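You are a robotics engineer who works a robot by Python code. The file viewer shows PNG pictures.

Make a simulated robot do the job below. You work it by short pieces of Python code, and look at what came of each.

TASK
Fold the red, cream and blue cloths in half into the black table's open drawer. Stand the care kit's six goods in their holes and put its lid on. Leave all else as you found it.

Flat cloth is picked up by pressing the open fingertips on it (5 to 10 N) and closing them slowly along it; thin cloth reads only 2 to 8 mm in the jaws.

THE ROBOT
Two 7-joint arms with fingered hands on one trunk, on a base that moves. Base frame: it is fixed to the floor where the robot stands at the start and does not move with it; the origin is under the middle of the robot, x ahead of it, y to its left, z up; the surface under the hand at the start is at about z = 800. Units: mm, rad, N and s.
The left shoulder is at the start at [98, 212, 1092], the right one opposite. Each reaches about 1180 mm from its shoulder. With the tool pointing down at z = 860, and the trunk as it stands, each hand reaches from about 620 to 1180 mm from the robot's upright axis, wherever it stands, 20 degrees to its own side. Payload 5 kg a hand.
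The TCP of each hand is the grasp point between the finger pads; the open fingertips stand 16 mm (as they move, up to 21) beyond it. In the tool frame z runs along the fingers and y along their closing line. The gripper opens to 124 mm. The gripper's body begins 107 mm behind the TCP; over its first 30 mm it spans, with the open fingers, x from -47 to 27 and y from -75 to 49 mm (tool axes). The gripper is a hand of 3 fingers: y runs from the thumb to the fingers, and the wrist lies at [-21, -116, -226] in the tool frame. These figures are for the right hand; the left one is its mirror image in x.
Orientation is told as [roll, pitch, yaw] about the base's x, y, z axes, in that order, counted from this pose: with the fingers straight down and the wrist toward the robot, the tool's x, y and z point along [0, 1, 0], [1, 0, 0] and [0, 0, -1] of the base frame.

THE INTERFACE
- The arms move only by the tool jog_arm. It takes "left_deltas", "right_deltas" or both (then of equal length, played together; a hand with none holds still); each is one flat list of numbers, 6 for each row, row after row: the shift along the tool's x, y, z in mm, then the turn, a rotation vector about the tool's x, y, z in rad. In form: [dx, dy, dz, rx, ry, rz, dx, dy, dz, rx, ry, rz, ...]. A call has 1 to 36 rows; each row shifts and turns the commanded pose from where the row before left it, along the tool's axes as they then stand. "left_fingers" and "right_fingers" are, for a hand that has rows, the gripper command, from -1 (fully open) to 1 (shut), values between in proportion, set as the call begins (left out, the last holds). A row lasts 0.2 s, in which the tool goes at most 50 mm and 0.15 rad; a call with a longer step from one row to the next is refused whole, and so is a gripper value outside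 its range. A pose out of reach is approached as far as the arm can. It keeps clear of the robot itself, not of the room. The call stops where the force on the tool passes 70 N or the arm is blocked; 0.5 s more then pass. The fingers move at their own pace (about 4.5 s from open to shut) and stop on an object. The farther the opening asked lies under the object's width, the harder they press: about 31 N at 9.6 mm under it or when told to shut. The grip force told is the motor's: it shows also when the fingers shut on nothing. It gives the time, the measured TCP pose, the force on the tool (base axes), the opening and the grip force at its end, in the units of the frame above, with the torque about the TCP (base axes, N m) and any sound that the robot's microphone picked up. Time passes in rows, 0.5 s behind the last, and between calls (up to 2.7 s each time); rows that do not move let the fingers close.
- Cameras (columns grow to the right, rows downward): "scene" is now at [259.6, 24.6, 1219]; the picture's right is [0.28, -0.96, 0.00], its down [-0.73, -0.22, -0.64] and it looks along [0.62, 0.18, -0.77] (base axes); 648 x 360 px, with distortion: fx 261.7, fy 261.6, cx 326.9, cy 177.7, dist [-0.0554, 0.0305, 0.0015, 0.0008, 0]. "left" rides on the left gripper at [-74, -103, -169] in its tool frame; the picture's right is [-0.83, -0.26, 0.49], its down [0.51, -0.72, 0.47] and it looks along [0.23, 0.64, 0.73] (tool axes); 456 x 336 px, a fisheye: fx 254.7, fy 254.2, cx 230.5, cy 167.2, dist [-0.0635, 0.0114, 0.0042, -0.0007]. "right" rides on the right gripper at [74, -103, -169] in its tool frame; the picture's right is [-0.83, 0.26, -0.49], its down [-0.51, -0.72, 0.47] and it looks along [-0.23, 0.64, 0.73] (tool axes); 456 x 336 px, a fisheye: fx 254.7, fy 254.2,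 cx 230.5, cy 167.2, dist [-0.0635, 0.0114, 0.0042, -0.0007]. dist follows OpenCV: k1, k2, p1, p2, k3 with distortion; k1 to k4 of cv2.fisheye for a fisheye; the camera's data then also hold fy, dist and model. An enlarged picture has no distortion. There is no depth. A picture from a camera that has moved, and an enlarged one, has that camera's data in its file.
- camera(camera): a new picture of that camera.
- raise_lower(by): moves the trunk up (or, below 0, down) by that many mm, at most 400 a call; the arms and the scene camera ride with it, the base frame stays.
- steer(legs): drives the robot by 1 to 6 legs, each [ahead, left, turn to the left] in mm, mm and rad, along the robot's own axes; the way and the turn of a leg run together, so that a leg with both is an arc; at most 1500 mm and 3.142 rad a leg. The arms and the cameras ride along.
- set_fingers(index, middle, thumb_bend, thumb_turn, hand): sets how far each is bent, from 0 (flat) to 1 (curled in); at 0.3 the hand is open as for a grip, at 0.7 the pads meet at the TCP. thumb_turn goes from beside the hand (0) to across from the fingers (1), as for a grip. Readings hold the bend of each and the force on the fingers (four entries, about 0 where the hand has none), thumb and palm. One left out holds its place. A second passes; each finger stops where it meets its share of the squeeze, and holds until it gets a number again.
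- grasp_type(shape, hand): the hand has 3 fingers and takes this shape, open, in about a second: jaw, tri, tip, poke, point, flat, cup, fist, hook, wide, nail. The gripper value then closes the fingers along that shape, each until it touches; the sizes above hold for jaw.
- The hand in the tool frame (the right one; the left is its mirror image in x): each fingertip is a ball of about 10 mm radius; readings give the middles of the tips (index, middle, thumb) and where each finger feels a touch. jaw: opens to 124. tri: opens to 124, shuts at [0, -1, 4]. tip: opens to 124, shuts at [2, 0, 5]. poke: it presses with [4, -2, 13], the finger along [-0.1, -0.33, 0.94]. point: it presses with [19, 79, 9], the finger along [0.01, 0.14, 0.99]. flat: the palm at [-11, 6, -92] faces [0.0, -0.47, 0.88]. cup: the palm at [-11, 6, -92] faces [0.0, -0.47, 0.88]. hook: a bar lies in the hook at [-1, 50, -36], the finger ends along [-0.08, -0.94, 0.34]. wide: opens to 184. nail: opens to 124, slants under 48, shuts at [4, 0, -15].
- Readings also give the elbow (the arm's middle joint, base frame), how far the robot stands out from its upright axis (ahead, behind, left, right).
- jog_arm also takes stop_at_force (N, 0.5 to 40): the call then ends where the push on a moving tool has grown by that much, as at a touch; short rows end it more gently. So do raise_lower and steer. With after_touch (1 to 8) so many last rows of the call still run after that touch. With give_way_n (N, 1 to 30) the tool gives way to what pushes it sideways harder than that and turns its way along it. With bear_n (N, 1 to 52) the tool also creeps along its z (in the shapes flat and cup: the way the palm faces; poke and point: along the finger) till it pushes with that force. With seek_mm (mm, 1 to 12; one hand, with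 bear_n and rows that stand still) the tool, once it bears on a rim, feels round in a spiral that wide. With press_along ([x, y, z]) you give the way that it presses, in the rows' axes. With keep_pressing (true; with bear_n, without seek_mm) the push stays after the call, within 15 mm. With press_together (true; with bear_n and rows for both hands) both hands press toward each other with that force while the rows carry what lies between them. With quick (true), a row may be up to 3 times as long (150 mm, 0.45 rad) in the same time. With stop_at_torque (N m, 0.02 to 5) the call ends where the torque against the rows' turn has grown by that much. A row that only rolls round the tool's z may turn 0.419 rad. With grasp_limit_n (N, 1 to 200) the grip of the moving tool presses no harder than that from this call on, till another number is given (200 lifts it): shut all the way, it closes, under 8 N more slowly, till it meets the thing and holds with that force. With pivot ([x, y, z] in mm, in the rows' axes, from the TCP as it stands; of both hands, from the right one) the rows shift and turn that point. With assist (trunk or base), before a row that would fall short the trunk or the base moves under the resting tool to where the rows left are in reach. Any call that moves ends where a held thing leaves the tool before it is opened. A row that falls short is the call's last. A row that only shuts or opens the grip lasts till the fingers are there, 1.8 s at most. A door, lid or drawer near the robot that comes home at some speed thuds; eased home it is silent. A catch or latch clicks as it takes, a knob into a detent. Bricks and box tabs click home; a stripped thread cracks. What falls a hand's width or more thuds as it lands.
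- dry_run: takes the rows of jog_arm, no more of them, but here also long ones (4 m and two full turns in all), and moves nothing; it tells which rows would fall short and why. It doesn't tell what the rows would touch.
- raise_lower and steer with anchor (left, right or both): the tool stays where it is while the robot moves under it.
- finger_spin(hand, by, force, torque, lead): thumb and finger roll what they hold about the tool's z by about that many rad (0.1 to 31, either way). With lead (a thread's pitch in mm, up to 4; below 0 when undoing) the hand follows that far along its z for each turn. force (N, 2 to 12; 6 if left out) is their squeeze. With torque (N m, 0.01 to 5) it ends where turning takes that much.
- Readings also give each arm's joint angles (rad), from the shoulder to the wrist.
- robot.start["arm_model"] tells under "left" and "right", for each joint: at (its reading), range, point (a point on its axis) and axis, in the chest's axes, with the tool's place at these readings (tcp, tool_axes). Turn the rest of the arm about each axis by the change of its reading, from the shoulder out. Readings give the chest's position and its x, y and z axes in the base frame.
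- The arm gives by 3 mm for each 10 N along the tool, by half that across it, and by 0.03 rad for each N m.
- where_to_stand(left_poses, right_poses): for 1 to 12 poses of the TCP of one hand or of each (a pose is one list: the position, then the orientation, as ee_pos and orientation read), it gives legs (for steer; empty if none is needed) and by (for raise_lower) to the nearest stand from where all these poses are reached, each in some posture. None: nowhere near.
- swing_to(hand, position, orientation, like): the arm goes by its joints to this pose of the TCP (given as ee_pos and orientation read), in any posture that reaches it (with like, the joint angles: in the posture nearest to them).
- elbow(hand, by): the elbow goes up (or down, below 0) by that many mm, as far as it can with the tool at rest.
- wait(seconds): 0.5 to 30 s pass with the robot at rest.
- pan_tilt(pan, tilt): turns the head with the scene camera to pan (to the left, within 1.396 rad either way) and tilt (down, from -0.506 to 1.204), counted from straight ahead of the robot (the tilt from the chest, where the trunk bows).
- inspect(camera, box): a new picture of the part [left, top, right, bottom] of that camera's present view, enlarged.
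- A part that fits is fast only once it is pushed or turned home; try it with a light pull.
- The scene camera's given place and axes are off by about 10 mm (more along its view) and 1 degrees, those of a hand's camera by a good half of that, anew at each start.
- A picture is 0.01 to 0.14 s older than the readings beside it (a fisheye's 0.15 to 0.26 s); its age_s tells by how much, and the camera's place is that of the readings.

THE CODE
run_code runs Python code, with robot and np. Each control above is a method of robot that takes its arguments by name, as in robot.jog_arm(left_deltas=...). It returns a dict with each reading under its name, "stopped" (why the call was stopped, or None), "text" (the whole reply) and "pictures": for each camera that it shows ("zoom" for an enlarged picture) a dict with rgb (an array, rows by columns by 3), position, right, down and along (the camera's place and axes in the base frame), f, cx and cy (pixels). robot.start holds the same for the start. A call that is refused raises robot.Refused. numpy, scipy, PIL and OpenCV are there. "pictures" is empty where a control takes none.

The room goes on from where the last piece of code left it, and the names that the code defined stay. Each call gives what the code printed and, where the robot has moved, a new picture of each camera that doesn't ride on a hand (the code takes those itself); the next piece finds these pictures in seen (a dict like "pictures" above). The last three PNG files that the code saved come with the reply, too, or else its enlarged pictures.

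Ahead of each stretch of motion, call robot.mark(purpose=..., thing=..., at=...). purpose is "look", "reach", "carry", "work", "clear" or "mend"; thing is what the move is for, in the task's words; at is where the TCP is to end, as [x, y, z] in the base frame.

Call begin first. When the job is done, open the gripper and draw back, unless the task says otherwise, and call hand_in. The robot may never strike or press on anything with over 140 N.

Request:
begin()

```text
The code runs in /workdir/runs/start0.
clock: 0.0
left_ee_pos: [557.9, 305.7, 999.2]
left_orientation: [-0.002, 0.005, -0.003]
left_ft_force: [0.0, 0.0, 0.0]
left_ft_torque: [0.0, 0.0, 0.0]
left_gripper_width: 124.0
left_grip_force: 0.1
left_shape: jaw
left_bend: [0.3, 0.3, 0.3, 0.97]
left_finger forces: [0.0, 0.0, 0.0, 0.1, 0.0, 0.0]
left_fingertips: [[-9.1, 70.3, 4.0], [15.8, 72.3, 4.5], [0.4, -71.3, 2.0]]
left_joint angles: [1.374, 1.086, -0.192, 2.433, 1.197, -1.883, 0.874]
left_elbow: [279.0, 632.0, 947.9]
right_ee_pos: [714.0, -134.6, 1051.9]
right_orientation: [0.0, -0.002, -0.002]
right_ft_force: [0.0, 0.0, 0.0]
right_ft_torque: [0.0, 0.0, 0.0]
right_gripper_width: 123.6
right_grip_force: 0.1
right_shape: jaw
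right_bend: [0.3, 0.3, 0.3, 0.97]
right_finger forces: [0.1, 0.0, 0.1, 0.0, 0.0, 0.1]
right_fingertips: [[8.9, 71.1, 3.3], [-16.1, 72.1, 5.3], [-0.4, -72.5, 1.3]]
right_joint angles: [2.192, 0.812, -1.133, 2.059, 1.157, -1.714, 1.121]
right_elbow: [450.9, -537.2, 1106.0]
trunk travel left (down, up): [-281.0, 283.0]
robot x, y, heading: [1.6, 1.2, -0.001]
stands out: [810.0, 300.0, 730.0, 620.0]
chest position: [81.9, -0.2, 1103.8]
chest axes: [[0.8102, -0.0001, -0.5861], [0.0002, 1.0, 0.0], [0.5861, -0.0001, 0.8102]]
head pan, tilt: [0.29, 0.871]
at 0 s; pictures: scene
```

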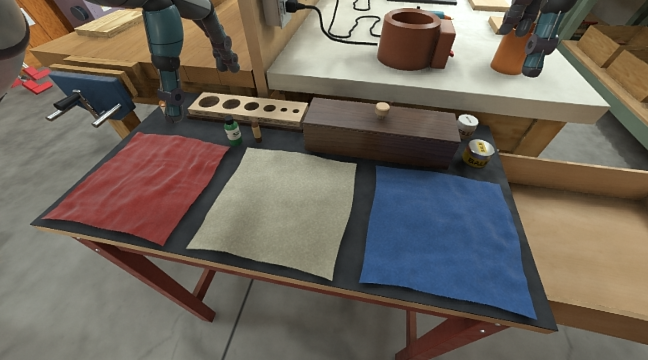

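```python
import json, cv2
from PIL import Image
print(robot.start.keys())
for k,v in robot.start.items():
    if k not in ('pictures','text'):
        print(k, v)
p=robot.start['pictures']['scene']
print({k:v for k,v in p.items() if k!='rgb'})
Image.fromarray(p['rgb']).resize((1944,1080),Image.LANCZOS).save('s0.png')
```

```text
dict_keys(['stopped', 'text', 'clock', 'left_ee_pos', 'left_orientation', 'left_ft_force', 'left_ft_torque', 'left_gripper_width', 'left_grip_force', 'left_shape', 'left_bend', 'left_finger forces', 'left_fingertips', 'left_joint angles', 'left_elbow', 'right_ee_pos', 'right_orientation', 'right_ft_force', 'right_ft_torque', 'right_gripper_width', 'right_grip_force', 'right_shape', 'right_bend', 'right_finger forces', 'right_fingertips', 'right_joint angles', 'right_elbow', 'trunk travel left (down, up)', 'robot x, y, heading', 'stands out', 'chest position', 'chest axes', 'head pan, tilt', 'pictures', 'arm_model'])
stopped None
clock 0.0
left_ee_pos [557.9, 305.7, 999.2]
left_orientation [-0.002, 0.005, -0.003]
left_ft_force [0.0, 0.0, 0.0]
left_ft_torque [0.0, 0.0, 0.0]
left_gripper_width 124.0
left_grip_force 0.1
left_shape jaw
left_bend [0.3, 0.3, 0.3, 0.97]
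left_finger forces [0.0, 0.0, 0.0, 0.1, 0.0, 0.0]
left_fingertips [[-9.1, 70.3, 4.0], [15.8, 72.3, 4.5], [0.4, -71.3, 2.0]]
left_joint angles [1.374, 1.086, -0.192, 2.433, 1.197, -1.883, 0.874]
left_elbow [279.0, 632.0, 947.9]
right_ee_pos [714.0, -134.6, 1051.9]
right_orientation [0.0, -0.002, -0.002]
right_ft_force [0.0, 0.0, 0.0]
right_ft_torque [0.0, 0.0, 0.0]
right_gripper_width 123.6
right_grip_force 0.1
right_shape jaw
right_bend [0.3, 0.3, 0.3, 0.97]
right_finger forces [0.1, 0.0, 0.1, 0.0, 0.0, 0.1]
right_fingertips [[8.9, 71.1, 3.3], [-16.1, 72.1, 5.3], [-0.4, -72.5, 1.3]]
right_joint angles [2.192, 0.812, -1.133, 2.059, 1.157, -1.714, 1.121]
right_elbow [450.9, -537.2, 1106.0]
trunk travel left (down, up) [-281.0, 283.0]
robot x, y, heading [1.6, 1.2, -0.001]
stands out [810.0, 300.0, 730.0, 620.0]
chest position [81.9, -0.2, 1103.8]
chest axes [[0.8102, -0.0001, -0.5861], [0.0002, 1.0, 0.0], [0.5861, -0.0001, 0.8102]]
head pan, tilt [0.29, 0.871]
arm_model {'left': {'at': [1.37288, 1.08647, -0.19181, 2.43247, 1.19695, -1.88373, 0.87389], 'range': [[-1.15192, 2.96706], [-0.40143, 2.56563], [-2.56563, 2.56563], [0.03491, 2.51327], [-2.86234, 2.86234], [-2.00713, 2.00713], [-3.00197, 3.00197]], 'point': [[20.0, 127.9, 0.0], [20.0, 211.7, 0.0], [85.5, 338.7, -13.1], [251.3, 631.9, -10.4], [255.8, 547.1, 108.1], [221.8, 328.1, 310.7], [274.3, 327.9, 294.2]], 'axis': [[0.0, -1.0, 0.0], [0.1966, 0.0, 0.9805], [-0.4566, -0.885, 0.0916], [0.8143, -0.4571, -0.3577], [0.1131, 0.7294, -0.6747], [-0.2326, -0.6407, -0.7317], [-0.9539, 0.0035, 0.3002]], 'slides': [False, False, False, False, False, False, False], 'tcp': [447.0, 305.9, 194.5], 'tool_axes': [[0.0038, 1.0, 0.0003], [0.8138, -0.0032, 0.5811], [0.5811, -0.002, -0.8138]]}, 'right': {'at': [2.19266, 0.81228, -1.13307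, 2.06001, 1.15715, -1.71391, 1.12102], 'range': [[-1.15192, 2.96706], [-0.40143, 2.56563], [-2.56563, 2.56563], [0.03491, 2.51327], [-2.86234, 2.86234], [-2.00713, 2.00713], [-3.00197, 3.00197]], 'point': [[20.0, -128.0, 0.0], [20.0, -211.7, 0.0], [100.2, -315.9, 57.5], [297.8, -536.6, 217.8], [319.1, -423.2, 306.9], [316.3, -155.6, 443.2], [368.9, -155.7, 427.1]], 'axis': [[0.0, -1.0, 0.0], [0.5826, 0.0, -0.8128], [0.559, -0.7259, 0.4007], [-0.7777, -0.2915, 0.5569], [-0.009, 0.891, 0.4539], [0.263, -0.4358, 0.8608], [0.9562, -0.0013, -0.2928]], 'slides': [False, False, False, False, False, False, False], 'tcp': [542.6, -134.6, 328.8], 'tool_axes': [[0.0016, 1.0, 0.0007], [0.8093, -0.0017, 0.5874], [0.5874, -0.0004, -0.8093]]}}
{'position': array([ 259.6,   24.6, 1219. ]), 'right': array([ 0.285 , -0.9585,  0.    ]), 'down': array([-0.7337, -0.2181, -0.6435]), 'along': array([ 0.6169,  0.1834, -0.7654]), 'f': 261.7, 'cx': 326.9, 'cy': 177.7, 'fy': 261.6, 'dist': array([-0.0554,  0.0305,  0.0015,  0.0008,  0.    ]), 'model': 'radial', 'age_s': 0.016}
at 0 s; pictures: s0.png
```

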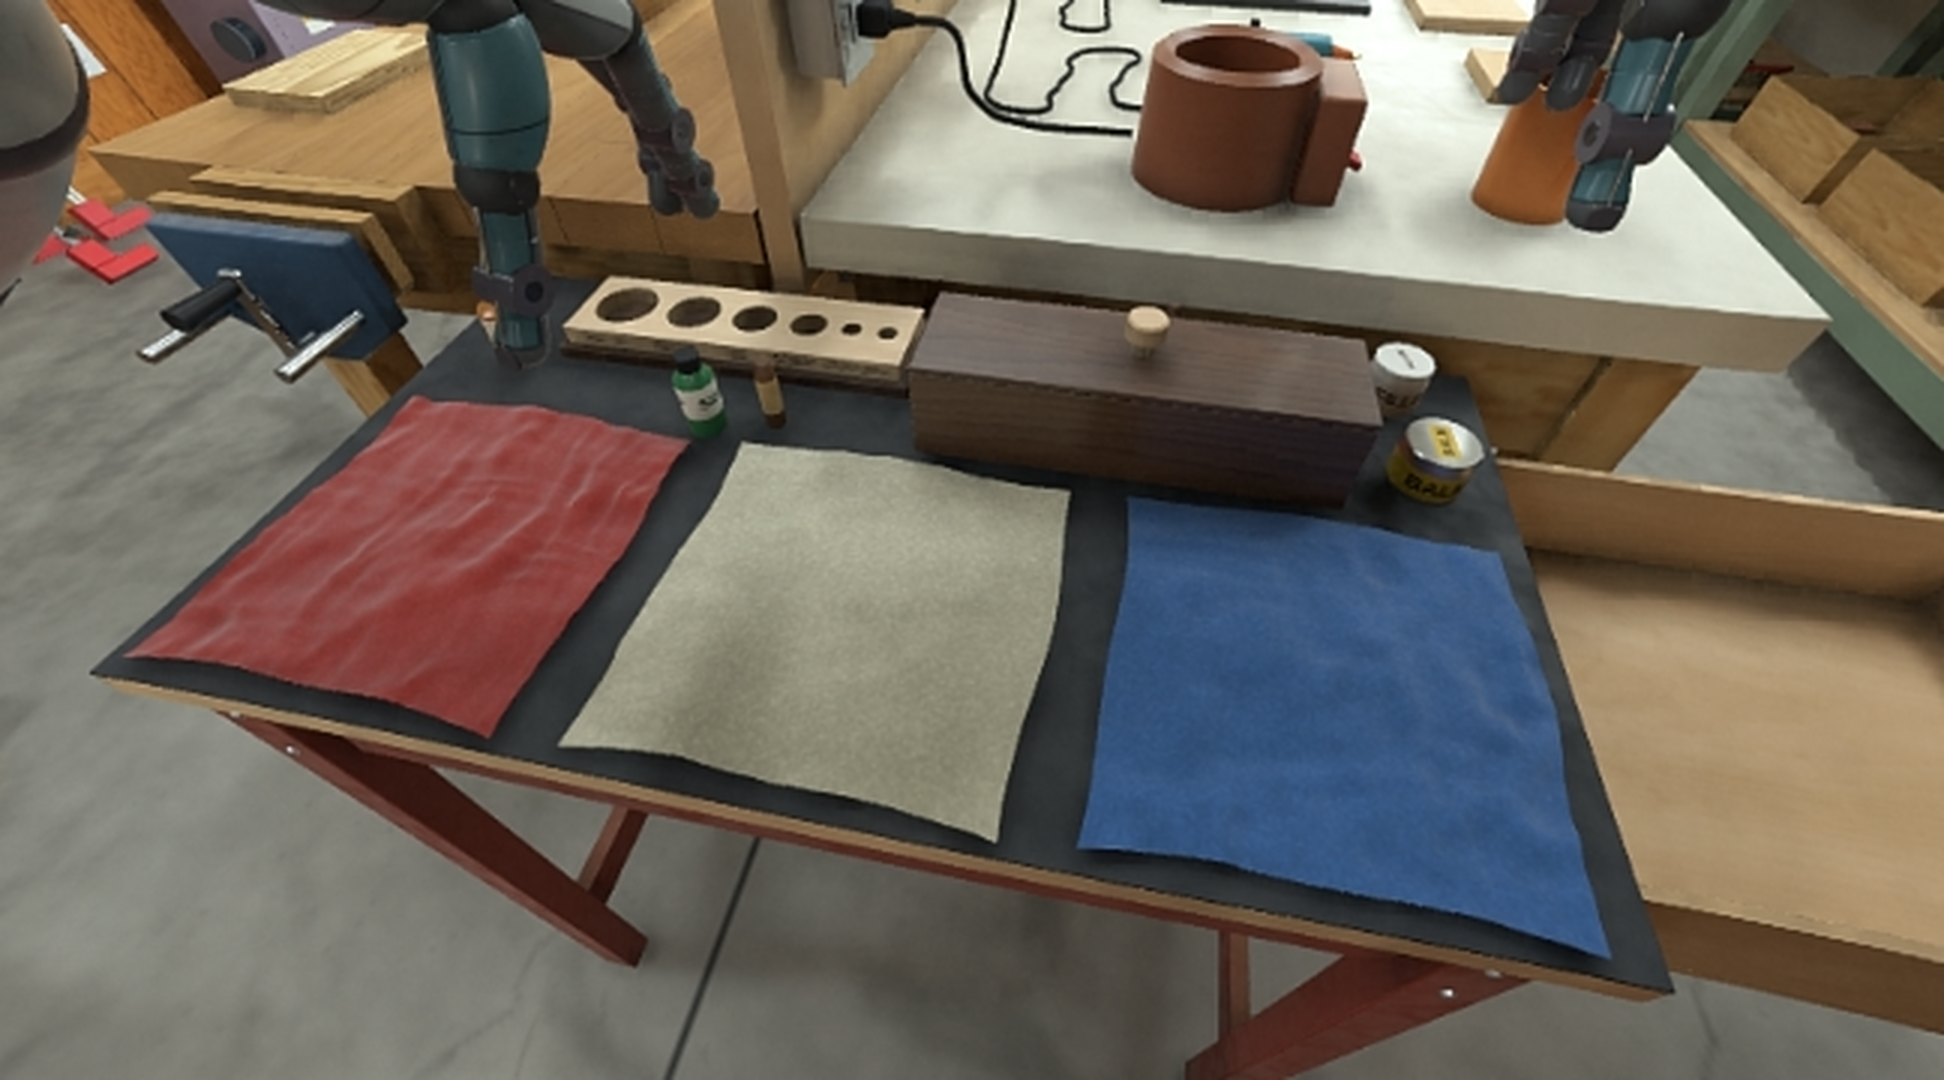

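```python
def cam(c):
    return robot.camera(camera=c)['pictures'][c]
def save(p,name,s=2):
    im=Image.fromarray(p['rgb']); im=im.resize((int(im.width*s),int(im.height*s)),Image.LANCZOS); im.save(name)
L0=cam('left'); R0=cam('right'); S0=cam('scene')
save(L0,'l.png',3); save(R0,'r.png',3)
for p in (L0,R0): print({k:v for k,v in p.items() if k!='rgb'})
z=robot.inspect(camera='scene',box=[140,70,320,170])
print(z['text'])
Z=z['pictures']['zoom']; print(Z['rgb'].shape,{k:v for k,v in Z.items() if k!='rgb'})
save(Z,'z.png',1.5)
```

```text
{'position': array([ 455.5,  232.5, 1168.6]), 'right': array([-0.2678, -0.8299, -0.4893]), 'down': array([-0.7227,  0.5089, -0.4677]), 'along': array([ 0.6372,  0.2284, -0.7361]), 'f': 254.7, 'cx': 230.5, 'cy': 167.2, 'fy': 254.2, 'dist': array([-0.0635,  0.0114,  0.0042, -0.0007]), 'model': 'fisheye', 'age_s': 0.233}
{'position': array([ 610.5,  -60.6, 1220.4]), 'right': array([ 0.2594, -0.8306,  0.4928]), 'down': array([-0.7217, -0.5057, -0.4726]), 'along': array([ 0.6417, -0.2331, -0.7307]), 'f': 254.7, 'cx': 230.5, 'cy': 167.2, 'fy': 254.2, 'dist': array([-0.0635,  0.0114,  0.0042, -0.0007]), 'model': 'fisheye', 'age_s': 0.183}
3.48 times; it has an f, cx and cy of its own
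(359, 648, 3) {'position': array([ 259.6,   24.6, 1219. ]), 'right': array([ 0.285 , -0.9585,  0.    ]), 'down': array([-0.7337, -0.2181, -0.6435]), 'along': array([ 0.6169,  0.1834, -0.7654]), 'f': 910.2, 'cx': 670.1, 'cy': 385.9, 'age_s': 0.016}
at 0 s; pictures: l.png, r.png, z.png
```

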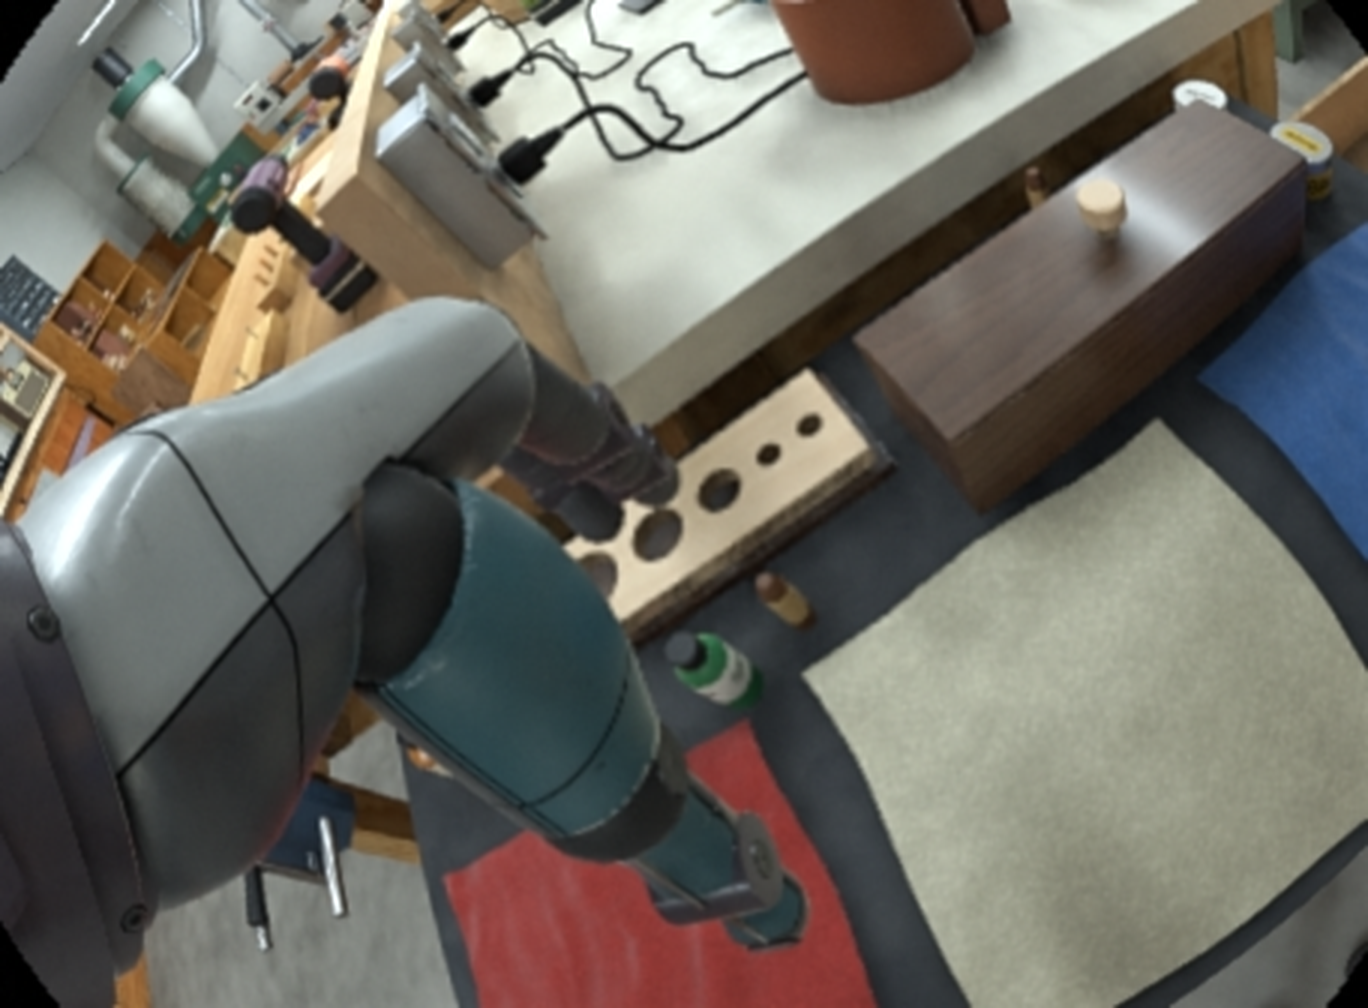

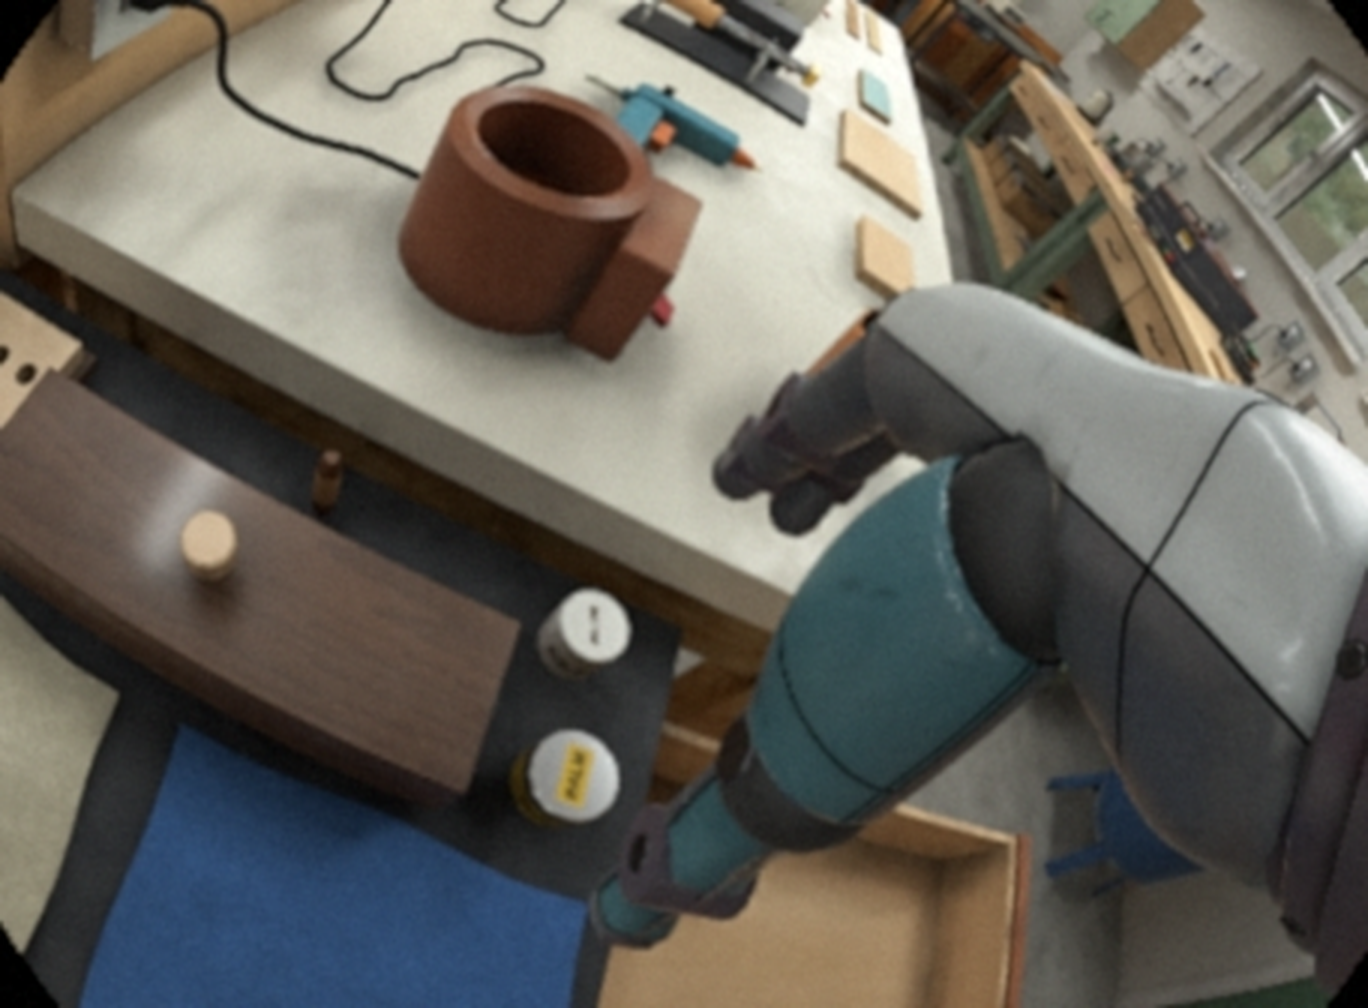

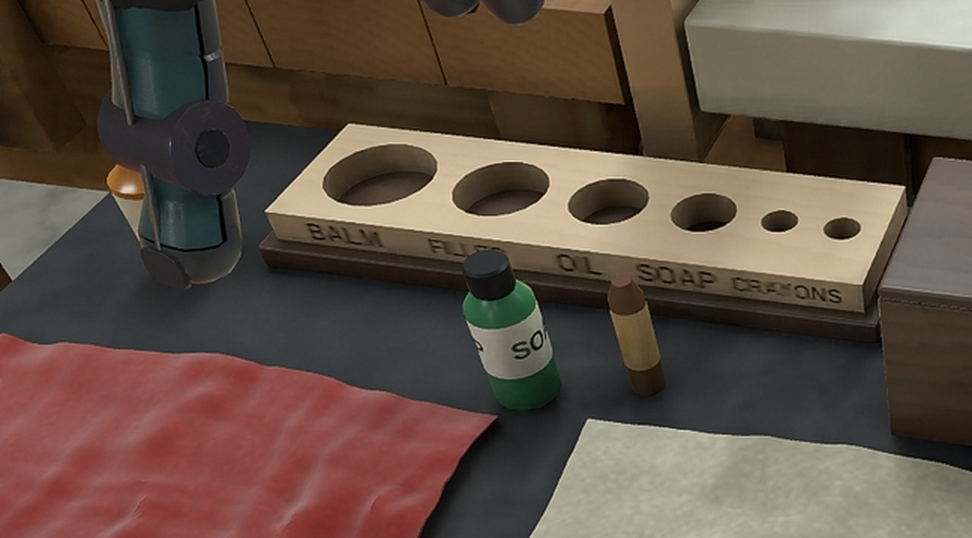

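```python
from scipy.spatial.transform import Rotation as Rot
def K(p): return np.array([[p['f'],0,p['cx']],[0,p.get('fy',p['f']),p['cy']],[0,0,1.]])
def RC(p):
    M=np.stack([p['right'],p['down'],p['along']],1); u,s,vt=np.linalg.svd(M); return u@vt
def ray(p,uv):
    uv=np.array(uv,float).reshape(-1,1,2)
    m=p.get('model')
    if m=='fisheye': n=cv2.fisheye.undistortPoints(uv,K(p),np.array(p['dist'],float).reshape(4,1))
    elif m=='radial': n=cv2.undistortPointsIter(uv,K(p),np.array(p['dist'],float),None,None,(cv2.TERM_CRITERIA_COUNT|cv2.TERM_CRITERIA_EPS,50,1e-9))
    else: n=(uv-[p['cx'],p['cy']])/p['f']
    n=n.reshape(-1,2); d=np.c_[n,np.ones(len(n))]@RC(p).T
    return d/np.linalg.norm(d,axis=1,keepdims=True)
def onz(p,uv,z):
    d=ray(p,uv); o=np.array(p['position'],float)
    r=o+d*((z-o[2])/d[:,2])[:,None]
    return r[0] if np.ndim(uv)==1 else r
def proj(p,X):
    X1=np.array(X,float).reshape(-1,3); c=(X1-np.array(p['position']))@RC(p)
    m=p.get('model')
    if m=='fisheye':
        r=np.hypot(c[:,0],c[:,1]); th=np.arctan2(r,c[:,2]); k=p['dist']
        td=th*(1+k[0]*th**2+k[1]*th**4+k[2]*th**6+k[3]*th**8)
        s=td/np.maximum(r,1e-9)
        uv=np.c_[p['f']*c[:,0]*s+p['cx'],p['fy']*c[:,1]*s+p['cy']]
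    elif m=='radial':
        uv=cv2.projectPoints(c.reshape(-1,1,3),np.zeros(3),np.zeros(3),K(p),np.array(p['dist'],float))[0].reshape(-1,2)
    else: uv=c[:,:2]/c[:,2:]*p['f']+[p['cx'],p['cy']]
    return uv[0] if np.ndim(X)==1 else uv
def tri(obs):
    A=np.zeros((3,3));b=np.zeros(3)
    for p,uv in obs:
        d=ray(p,uv)[0];M=np.eye(3)-np.outer(d,d);A+=M;b+=M@np.array(p['position'])
    X=np.linalg.solve(A,b)
    res=[np.linalg.norm(np.cross(X-np.array(p['position']),ray(p,uv)[0])) for p,uv in obs]
    return X,np.round(res,1)
np.set_printoptions(precision=1,suppress=True)
def u3(x,y,s=3): return ((x+.5)/s-.5,(y+.5)/s-.5)
pts={'tabNL':(91,673),'tabNR':(1673,992),'tabFR':(1467,378),'redNL':(125,656),'redNR':(490,738),'redFR':(692,441),'redFL':(413,396),
'crNL':(558,745),'crNR':(997,842),'crFR':(1070,491),'crFL':(742,443),'blNL':(1078,848),'blNR':(1611,958),'blFR':(1498,552),'blFL':(1128,499)}
for k,v in pts.items(): print(k,onz(S0,u3(*v),800))
print('crFL',tri([(S0,u3(742,443)),(L0,u3(804,675))]))
print('crFR',tri([(S0,u3(1070,491)),(L0,u3(1158,420)),(R0,u3(119,692))]))
print('blFL',tri([(S0,u3(1128,499)),(L0,u3(1198,378)),(R0,u3(181,726))]))
print('redFR',tri([(S0,u3(692,441)),(L0,u3(748,720))]))
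print('redFL',tri([(S0,u3(413,396)),(L0,u3(445,875))]))
print('knob',tri([(S0,u3(1148,319)),(L0,u3(1101,198)),(R0,u3(208,541))]))
print('lidFL',tri([(S0,u3(941,294)),(L0,u3(853,338)),(R0,u3(52,370))]))
print('lidFR',tri([(S0,u3(1364,338)),(L0,u3(1203,101)),(R0,u3(519,624))]))
print('lidNR',tri([(S0,u3(1382,425)),(L0,u3(1307,160)),(R0,u3(468,793))]))
print('lidNL',tri([(S0,u3(909,368)),(L0,u3(952,440))]))
print('balm',tri([(S0,u3(1444,440)),(L0,u3(1303,141)),(R0,u3(574,776))]))
print('filler',tri([(S0,u3(1404,359)),(L0,u3(1201,95)),(R0,u3(592,626))]))
print('cray2',tri([(L0,u3(1034,172)),(R0,u3(331,457))]))
print('white corner',tri([(S0,u3(801,213)),(R0,u3(14,192))]))
```

```text
tabNL [333.7 622.  800. ]
tabNR [ 419.2 -269.9  800. ]
tabFR [ 883.7 -223.2  800. ]
redNL [348.3 614.7 800. ]
redNR [367.4 355.4 800. ]
redFR [624.1 369.5 800. ]
redFL [607.1 628.1 800. ]
crNL [375.5 314.2 800. ]
crNR [396.4  56.9 800. ]
crFR [655.2  74.8 800. ]
crFL [633.1 330.3 800. ]
blNL [405.4  15.3 800. ]
blNR [ 426.5 -245.4  800. ]
blFR [ 684.5 -224.   800. ]
blFL [659.5  32.7 800. ]
crFL (array([619.4, 318.2, 816.1]), array([0.8, 0.8]))
crFR (array([650.8,  74.3, 800.3]), array([3.1, 3.2, 1.3]))
blFL (array([657.6,  33.1, 798.3]), array([2.6, 2.3, 1.5]))
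redFR (array([610.8, 355.4, 816.3]), array([1., 1.]))
redFL (array([592.6, 593. , 819.6]), array([5.6, 5.6]))
knob (array([724.4,  45.5, 901.7]), array([5.8, 4.9, 2.6]))
lidFL (array([758. , 204.6, 871.5]), array([5.3, 3.2, 3.5]))
lidFR (array([ 783.1, -104.9,  876.7]), array([7.3, 7.2, 1.1]))
lidNR (array([ 693.3, -115.1,  874.2]), array([6.3, 6. , 2.4]))
lidNL (array([654.7, 194.9, 884.2]), array([1.8, 1.8]))
balm (array([ 736.3, -171.4,  839. ]), array([5.9, 5.2, 1.6]))
filler (array([ 824.9, -149.2,  840.1]), array([5.4, 4.6, 2. ]))
cray2 (array([826.1,  30. , 847. ]), array([0.8, 0.8]))
white corner (array([838.8, 358.8, 876.5]), array([5.5, 5.5]))
at 0 s; pictures: none, as the robot has not moved
```

```python
robot.mark(purpose="look",thing="the black table's open drawer",at=[714,-135,1052])
r=robot.pan_tilt(pan=-0.65,tilt=0.87)
print(r['text'])
S1=cam('scene'); save(S1,'s1.png',3)
print({k:v for k,v in S1.items() if k!='rgb'})
```

```text
clock: 1.6
left_ee_pos: [557.9, 305.7, 999.2]
left_orientation: [-0.002, 0.005, -0.003]
left_ft_force: [-0.2, -0.1, 0.0]
left_ft_torque: [0.02, -0.03, 0.01]
left_gripper_width: 124.0
left_grip_force: 0.0
left_shape: jaw
left_bend: [0.3, 0.3, 0.3, 0.97]
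left_finger forces: [0.1, 0.0, 0.1, 0.1, 0.1, 0.1]
left_fingertips: [[-9.1, 70.3, 4.0], [15.8, 72.3, 4.5], [0.4, -71.3, 2.0]]
left_joint angles: [1.374, 1.086, -0.192, 2.433, 1.197, -1.883, 0.874]
left_elbow: [279.0, 632.0, 947.9]
right_ee_pos: [714.0, -134.6, 1052.0]
right_orientation: [0.0, -0.002, -0.002]
right_ft_force: [-0.1, 0.1, -0.1]
right_ft_torque: [-0.01, -0.02, -0.01]
right_gripper_width: 123.6
right_grip_force: 0.1
right_shape: jaw
right_bend: [0.3, 0.3, 0.3, 0.97]
right_finger forces: [0.0, 0.1, 0.0, 0.0, 0.0, 0.0]
right_fingertips: [[8.9, 71.1, 3.3], [-16.1, 72.1, 5.3], [-0.4, -72.5, 1.3]]
right_joint angles: [2.192, 0.812, -1.133, 2.059, 1.157, -1.714, 1.121]
right_elbow: [450.9, -537.2, 1106.0]
trunk travel left (down, up): [-281.0, 283.0]
robot x, y, heading: [1.6, 1.2, -0.001]
stands out: [810.0, 300.0, 730.0, 620.0]
chest position: [81.9, -0.2, 1103.8]
chest axes: [[0.8102, -0.0001, -0.5861], [0.0002, 1.0, 0.0], [0.5861, -0.0001, 0.8102]]
head pan, tilt: [-0.649, 0.869]
{'position': array([ 245.6,  -52.7, 1219.2]), 'right': array([-0.6, -0.8,  0. ]), 'down': array([-0.6,  0.5, -0.6]), 'along': array([ 0.5, -0.4, -0.8]), 'f': 261.7, 'cx': 326.9, 'cy': 177.7, 'fy': 261.6, 'dist': array([-0.1,  0. ,  0. ,  0. ,  0. ]), 'model': 'radial', 'age_s': 0.043}
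at 2 s; pictures: scene, s1.png
```

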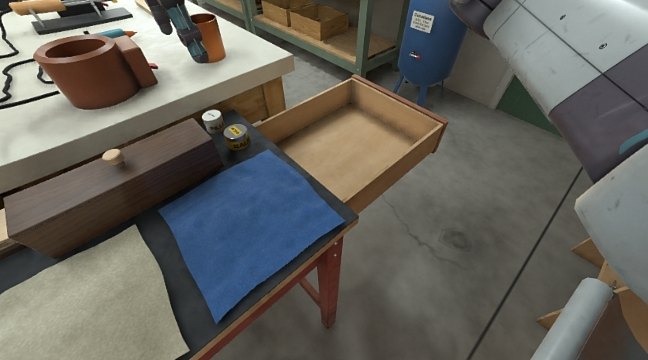

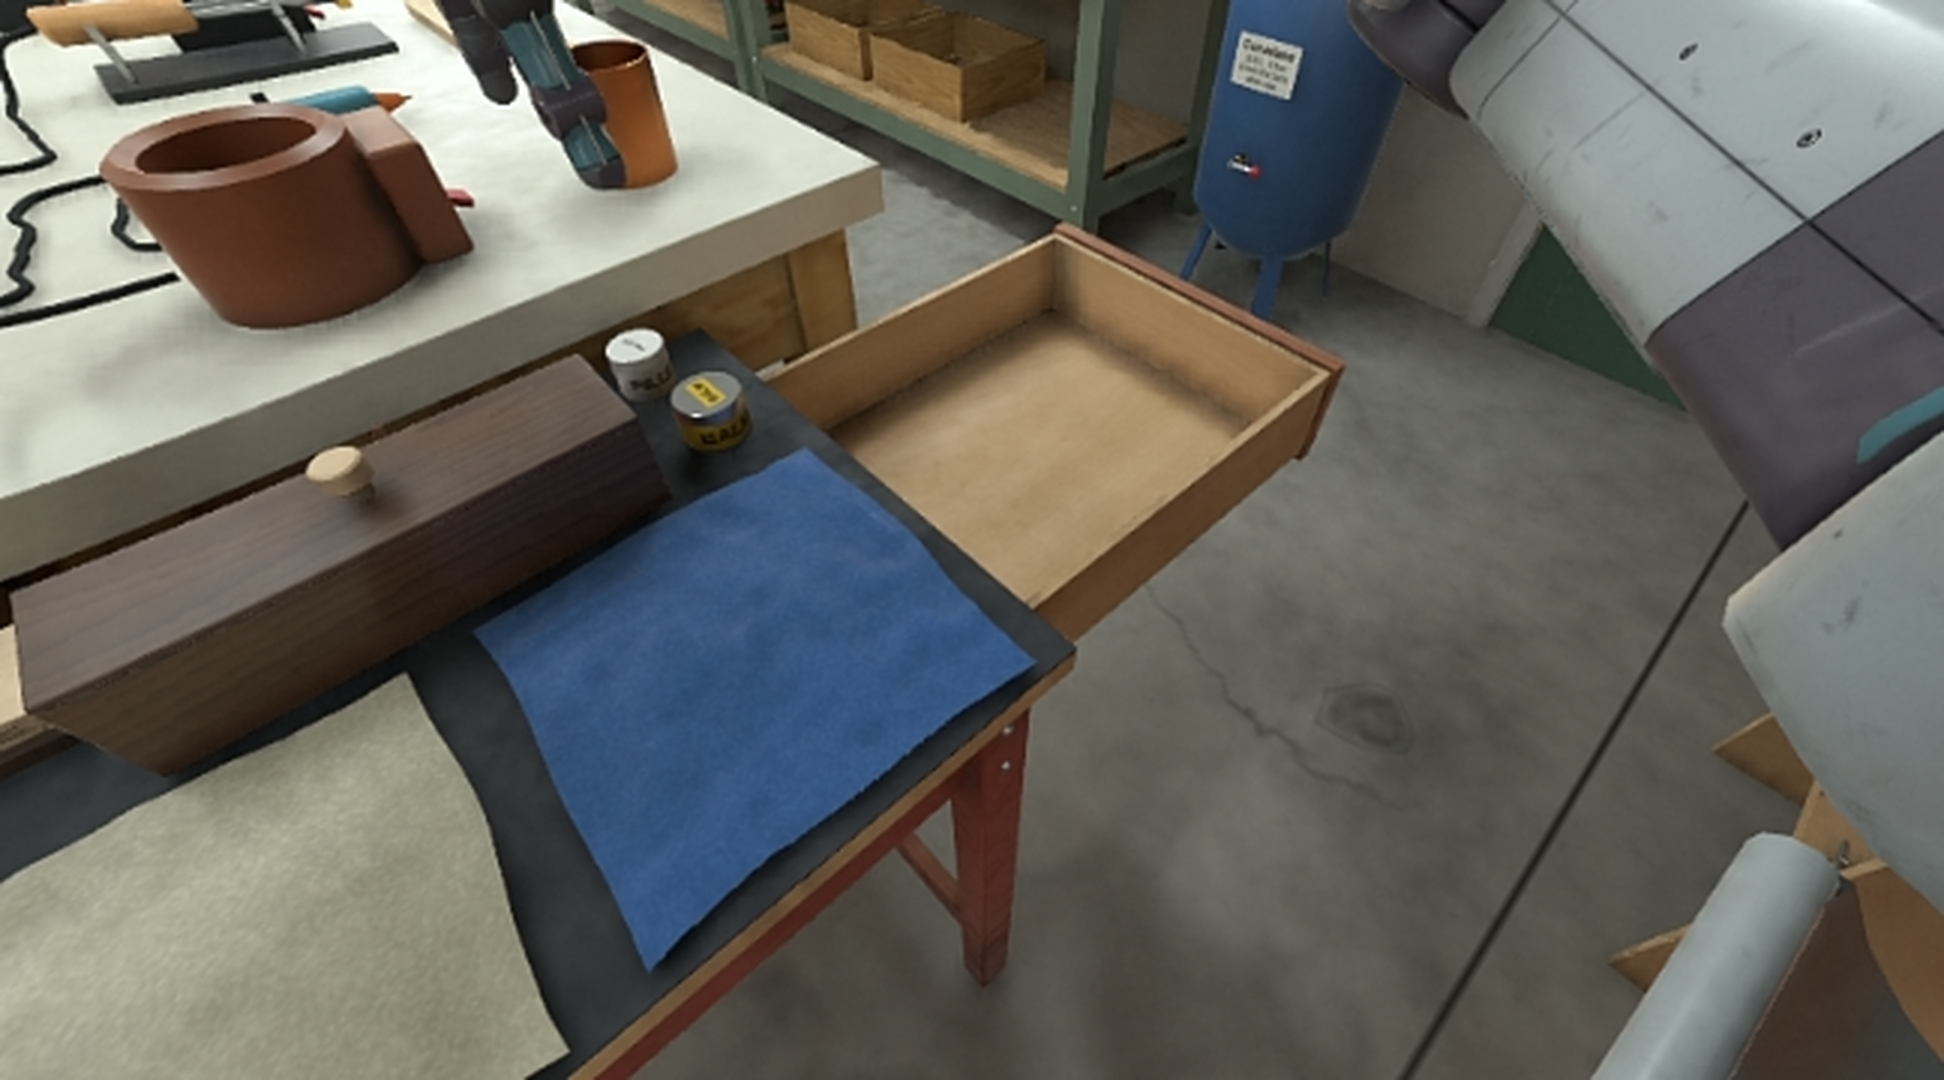

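```python
np.set_printoptions(precision=3,suppress=True)
print(S1['position'],S1['right'],S1['down'],S1['along'])
np.set_printoptions(precision=1,suppress=True)
for k,v in {'tabNR':(1076,648),'tabFR':(703,329),'blNL':(650,972),'blNR':(1035,662),'blFR':(806,448),'blFL':(473,632),'crFR':(406,672),'crNR':(570,1052)}.items(): print(k,onz(S1,u3(*v),800))
print('tabNR',tri([(S0,u3(1673,992)),(S1,u3(1076,648))]))
print('blNR',tri([(S0,u3(1611,958)),(S1,u3(1035,662))]))
print('blNL',tri([(S0,u3(1078,848)),(S1,u3(650,972))]))
print('blFR',tri([(S0,u3(1498,552)),(S1,u3(806,448)),(R0,u3(587,903))]))
print('blFL',tri([(S0,u3(1128,499)),(S1,u3(473,632)),(R0,u3(181,726))]))
print('drawer far corner top in',tri([(S1,u3(1056,238)),(R0,u3(1008,848))]))
print('drawer far corner bottom in',tri([(S1,u3(1053,310)),(R0,u3(942,866))]))
for z in (780,770,760):
    print(z,[onz(S1,u3(*v),z) for v in [(1056,238),(1320,372),(1030,606),(775,383)]], [onz(S0,u3(*v),z) for v in [(1500,466),(1940,518),(1640,893),(1940,955)]])
for z in (700,690,680,670):
    print(z,[onz(S1,u3(*v),z) for v in [(1053,310),(832,430),(1250,420)]],[onz(S0,u3(*v),z) for v in [(1527,549),(1915,600)]])
for v in [(1714,748),(1611,962),(1770,715)]:
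    print([onz(S1,u3(*v),z) for z in (0,200,400,600)])
z=robot.inspect(camera='scene',box=[240,60,460,220]);Z1=z['pictures']['zoom'];save(Z1,'z1.png',2)
z=robot.inspect(camera='scene',box=[480,180,648,360]);Z2=z['pictures']['zoom'];save(Z2,'z2.png',2)
```

```text
[ 245.6  -52.7 1219.2] [-0.605 -0.796  0.   ] [-0.608  0.462 -0.645] [ 0.514 -0.391 -0.764]
tabNR [ 418.1 -257.6  800. ]
tabFR [ 876.3 -213.   800. ]
blNL [404.8  27.2 800. ]
blNR [ 425.9 -230.8  800. ]
blFR [ 679.6 -211.5  800. ]
blFL [660.6  43.7 800. ]
crFR [655.3  85.6 800. ]
crNR [395.5  69.3 800. ]
tabNR (array([ 397.7, -232.2,  852.9]), array([1.3, 1.3]))
blNR (array([ 400.3, -204.6,  862.5]), array([1.2, 1.2]))
blNL (array([385.2,  16.7, 854.6]), array([1.1, 1.1]))
blFR (array([ 673.7, -213.3,  808.7]), array([4.8, 4.9, 1. ]))
blFL (array([655.5,  35.2, 804.6]), array([2.6, 7.3, 4.8]))
drawer far corner top in (array([ 840.7, -608.8,  771.7]), array([0.7, 0.7]))
drawer far corner bottom in (array([ 839.4, -612.9,  678.9]), array([2.5, 2.5]))
780 [array([ 829. , -597.4,  780. ]), array([ 509.5, -635.3,  780. ]), array([ 470.3, -264.7,  780. ]), array([ 790.6, -237.7,  780. ])] [array([ 801.3, -249. ,  780. ]), array([ 835.9, -556.9,  780. ]), array([ 473.4, -280.1,  780. ]), array([ 486.4, -411.2,  780. ])]
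770 [array([ 842.3, -609.8,  770. ]), array([ 515.5, -648.6,  770. ]), array([ 475.4, -269.5,  770. ]), array([ 803. , -241.9,  770. ])] [array([ 813.6, -255.3,  770. ]), array([ 849.1, -570.2,  770. ]), array([ 478.3, -287.1,  770. ]), array([ 491.6, -421.1,  770. ])]
760 [array([ 855.6, -622.2,  760. ]), array([ 521.5, -661.9,  760. ]), array([ 480.6, -274.3,  760. ]), array([ 815.4, -246.1,  760. ])] [array([ 826. , -261.5,  760. ]), array([ 862.2, -583.4,  760. ]), array([ 483.1, -294. ,  760. ]), array([ 496.8, -431. ,  760. ])]
700 [array([ 814.3, -587.6,  700. ]), array([ 790.1, -282.2,  700. ]), array([ 552.1, -620.8,  700. ])] [array([ 796.9, -308.5,  700. ]), array([ 829.6, -602.3,  700. ])]
690 [array([ 825.3, -597.9,  690. ]), array([ 800.6, -286.6,  690. ]), array([ 558. , -631.8,  690. ])] [array([ 807.3, -314.9,  690. ]), array([ 840.5, -614.3,  690. ])]
680 [array([ 836.2, -608.2,  680. ]), array([ 811.1, -291. ,  680. ]), array([ 564. , -642.7,  680. ])] [array([ 817.6, -321.3,  680. ]), array([ 851.5, -626.4,  680. ])]
670 [array([ 847.2, -618.5,  670. ]), array([ 821.6, -295.5,  670. ]), array([ 569.9, -653.7,  670. ])] [array([ 828. , -327.7,  670. ]), array([ 862.5, -638.5,  670. ])]
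[array([  -53.7, -1373.9,     0. ]), array([   -4.6, -1157.1,   200. ]), array([  44.5, -940.4,  400. ]), array([  93.6, -723.7,  600. ])]
[array([-101.3, -905.9,    0. ]), array([ -44.4, -765.9,  200. ]), array([  12.5, -626. ,  400. ]), array([  69.4, -486. ,  600. ])]
[array([  -85.6, -1517.4,     0. ]), array([  -31.3, -1277.1,   200. ]), array([   23. , -1036.8,   400. ]), array([  77.4, -796.6,  600. ])]
at 2 s; pictures: z1.png, z2.png
```

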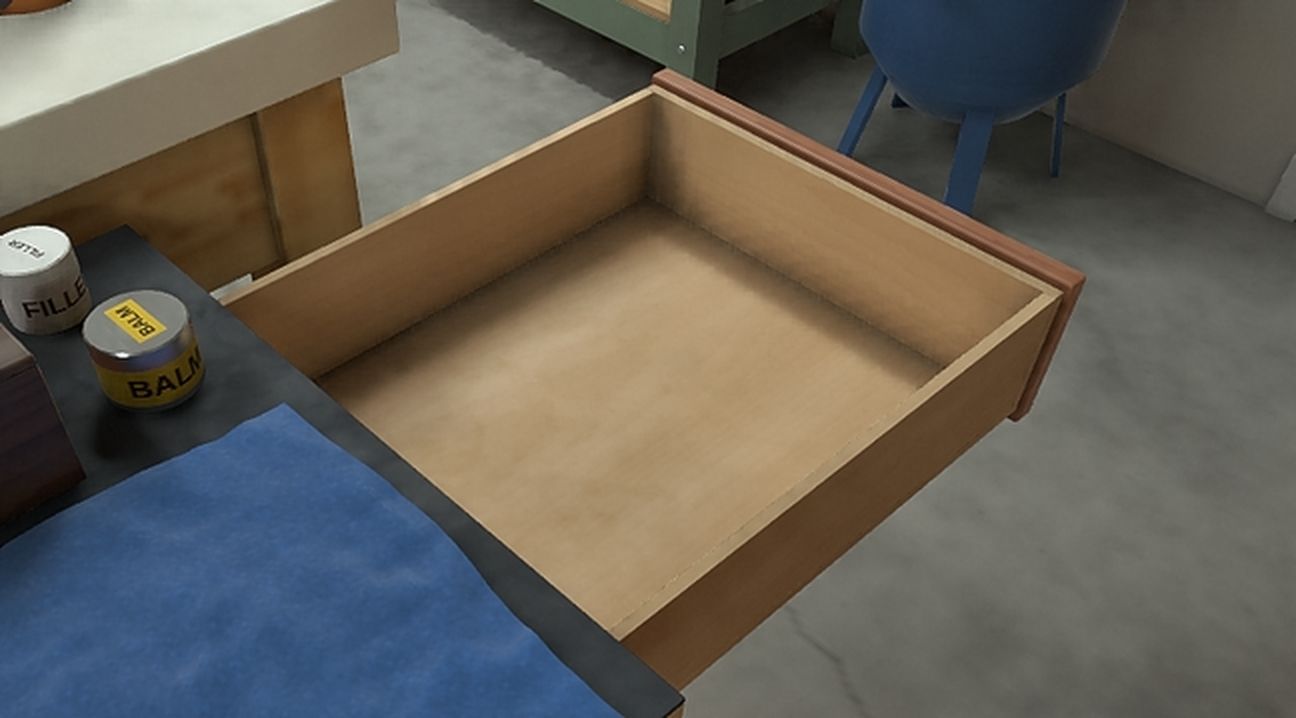

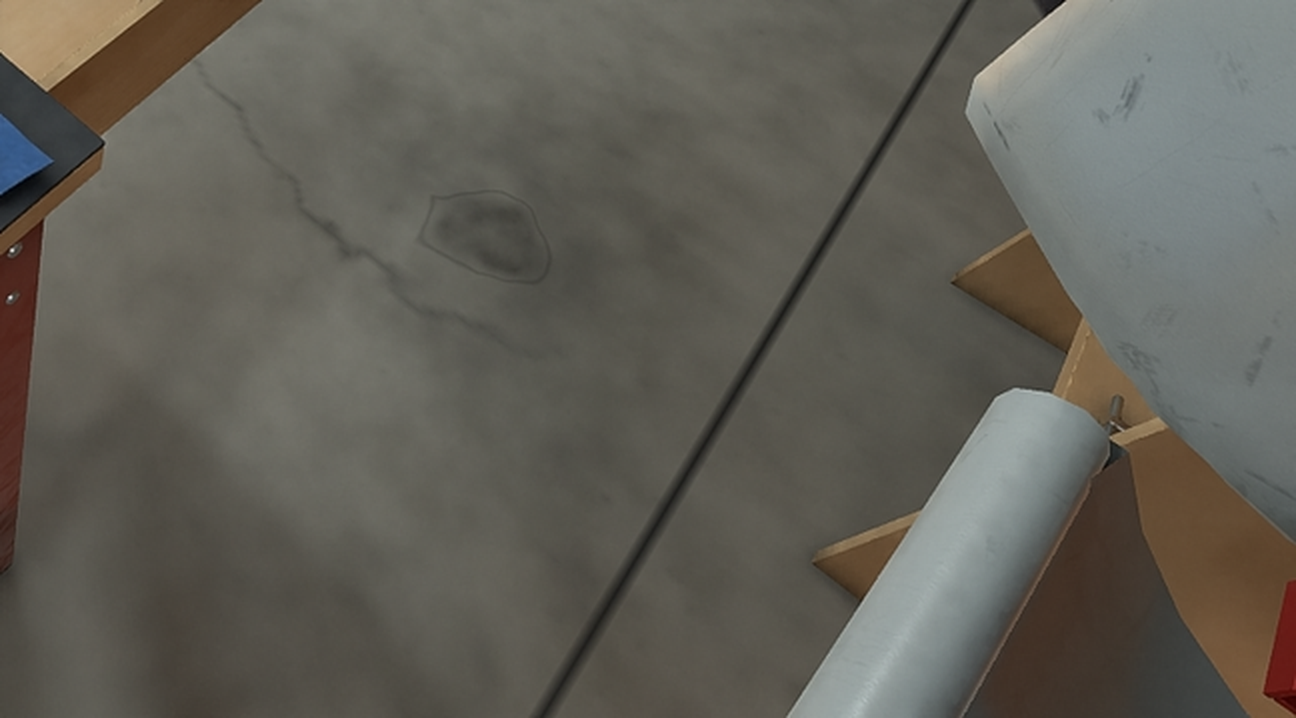

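```python
robot.mark(purpose="look",thing="room for the base beside the drawer",at=[714,-135,1052])
r=robot.pan_tilt(pan=-1.39,tilt=0.95)
S2=cam('scene'); save(S2,'s2.png',3)
np.set_printoptions(precision=3,suppress=True)
print(S2['position'],S2['right'],S2['down'],S2['along'])
np.set_printoptions(precision=1,suppress=True)
```

```text
[ 191.2  -80.3 1212.4] [-0.983 -0.181  0.   ] [-0.147  0.799 -0.582] [ 0.106 -0.573 -0.813]
at 3 s; pictures: scene, s2.png
```

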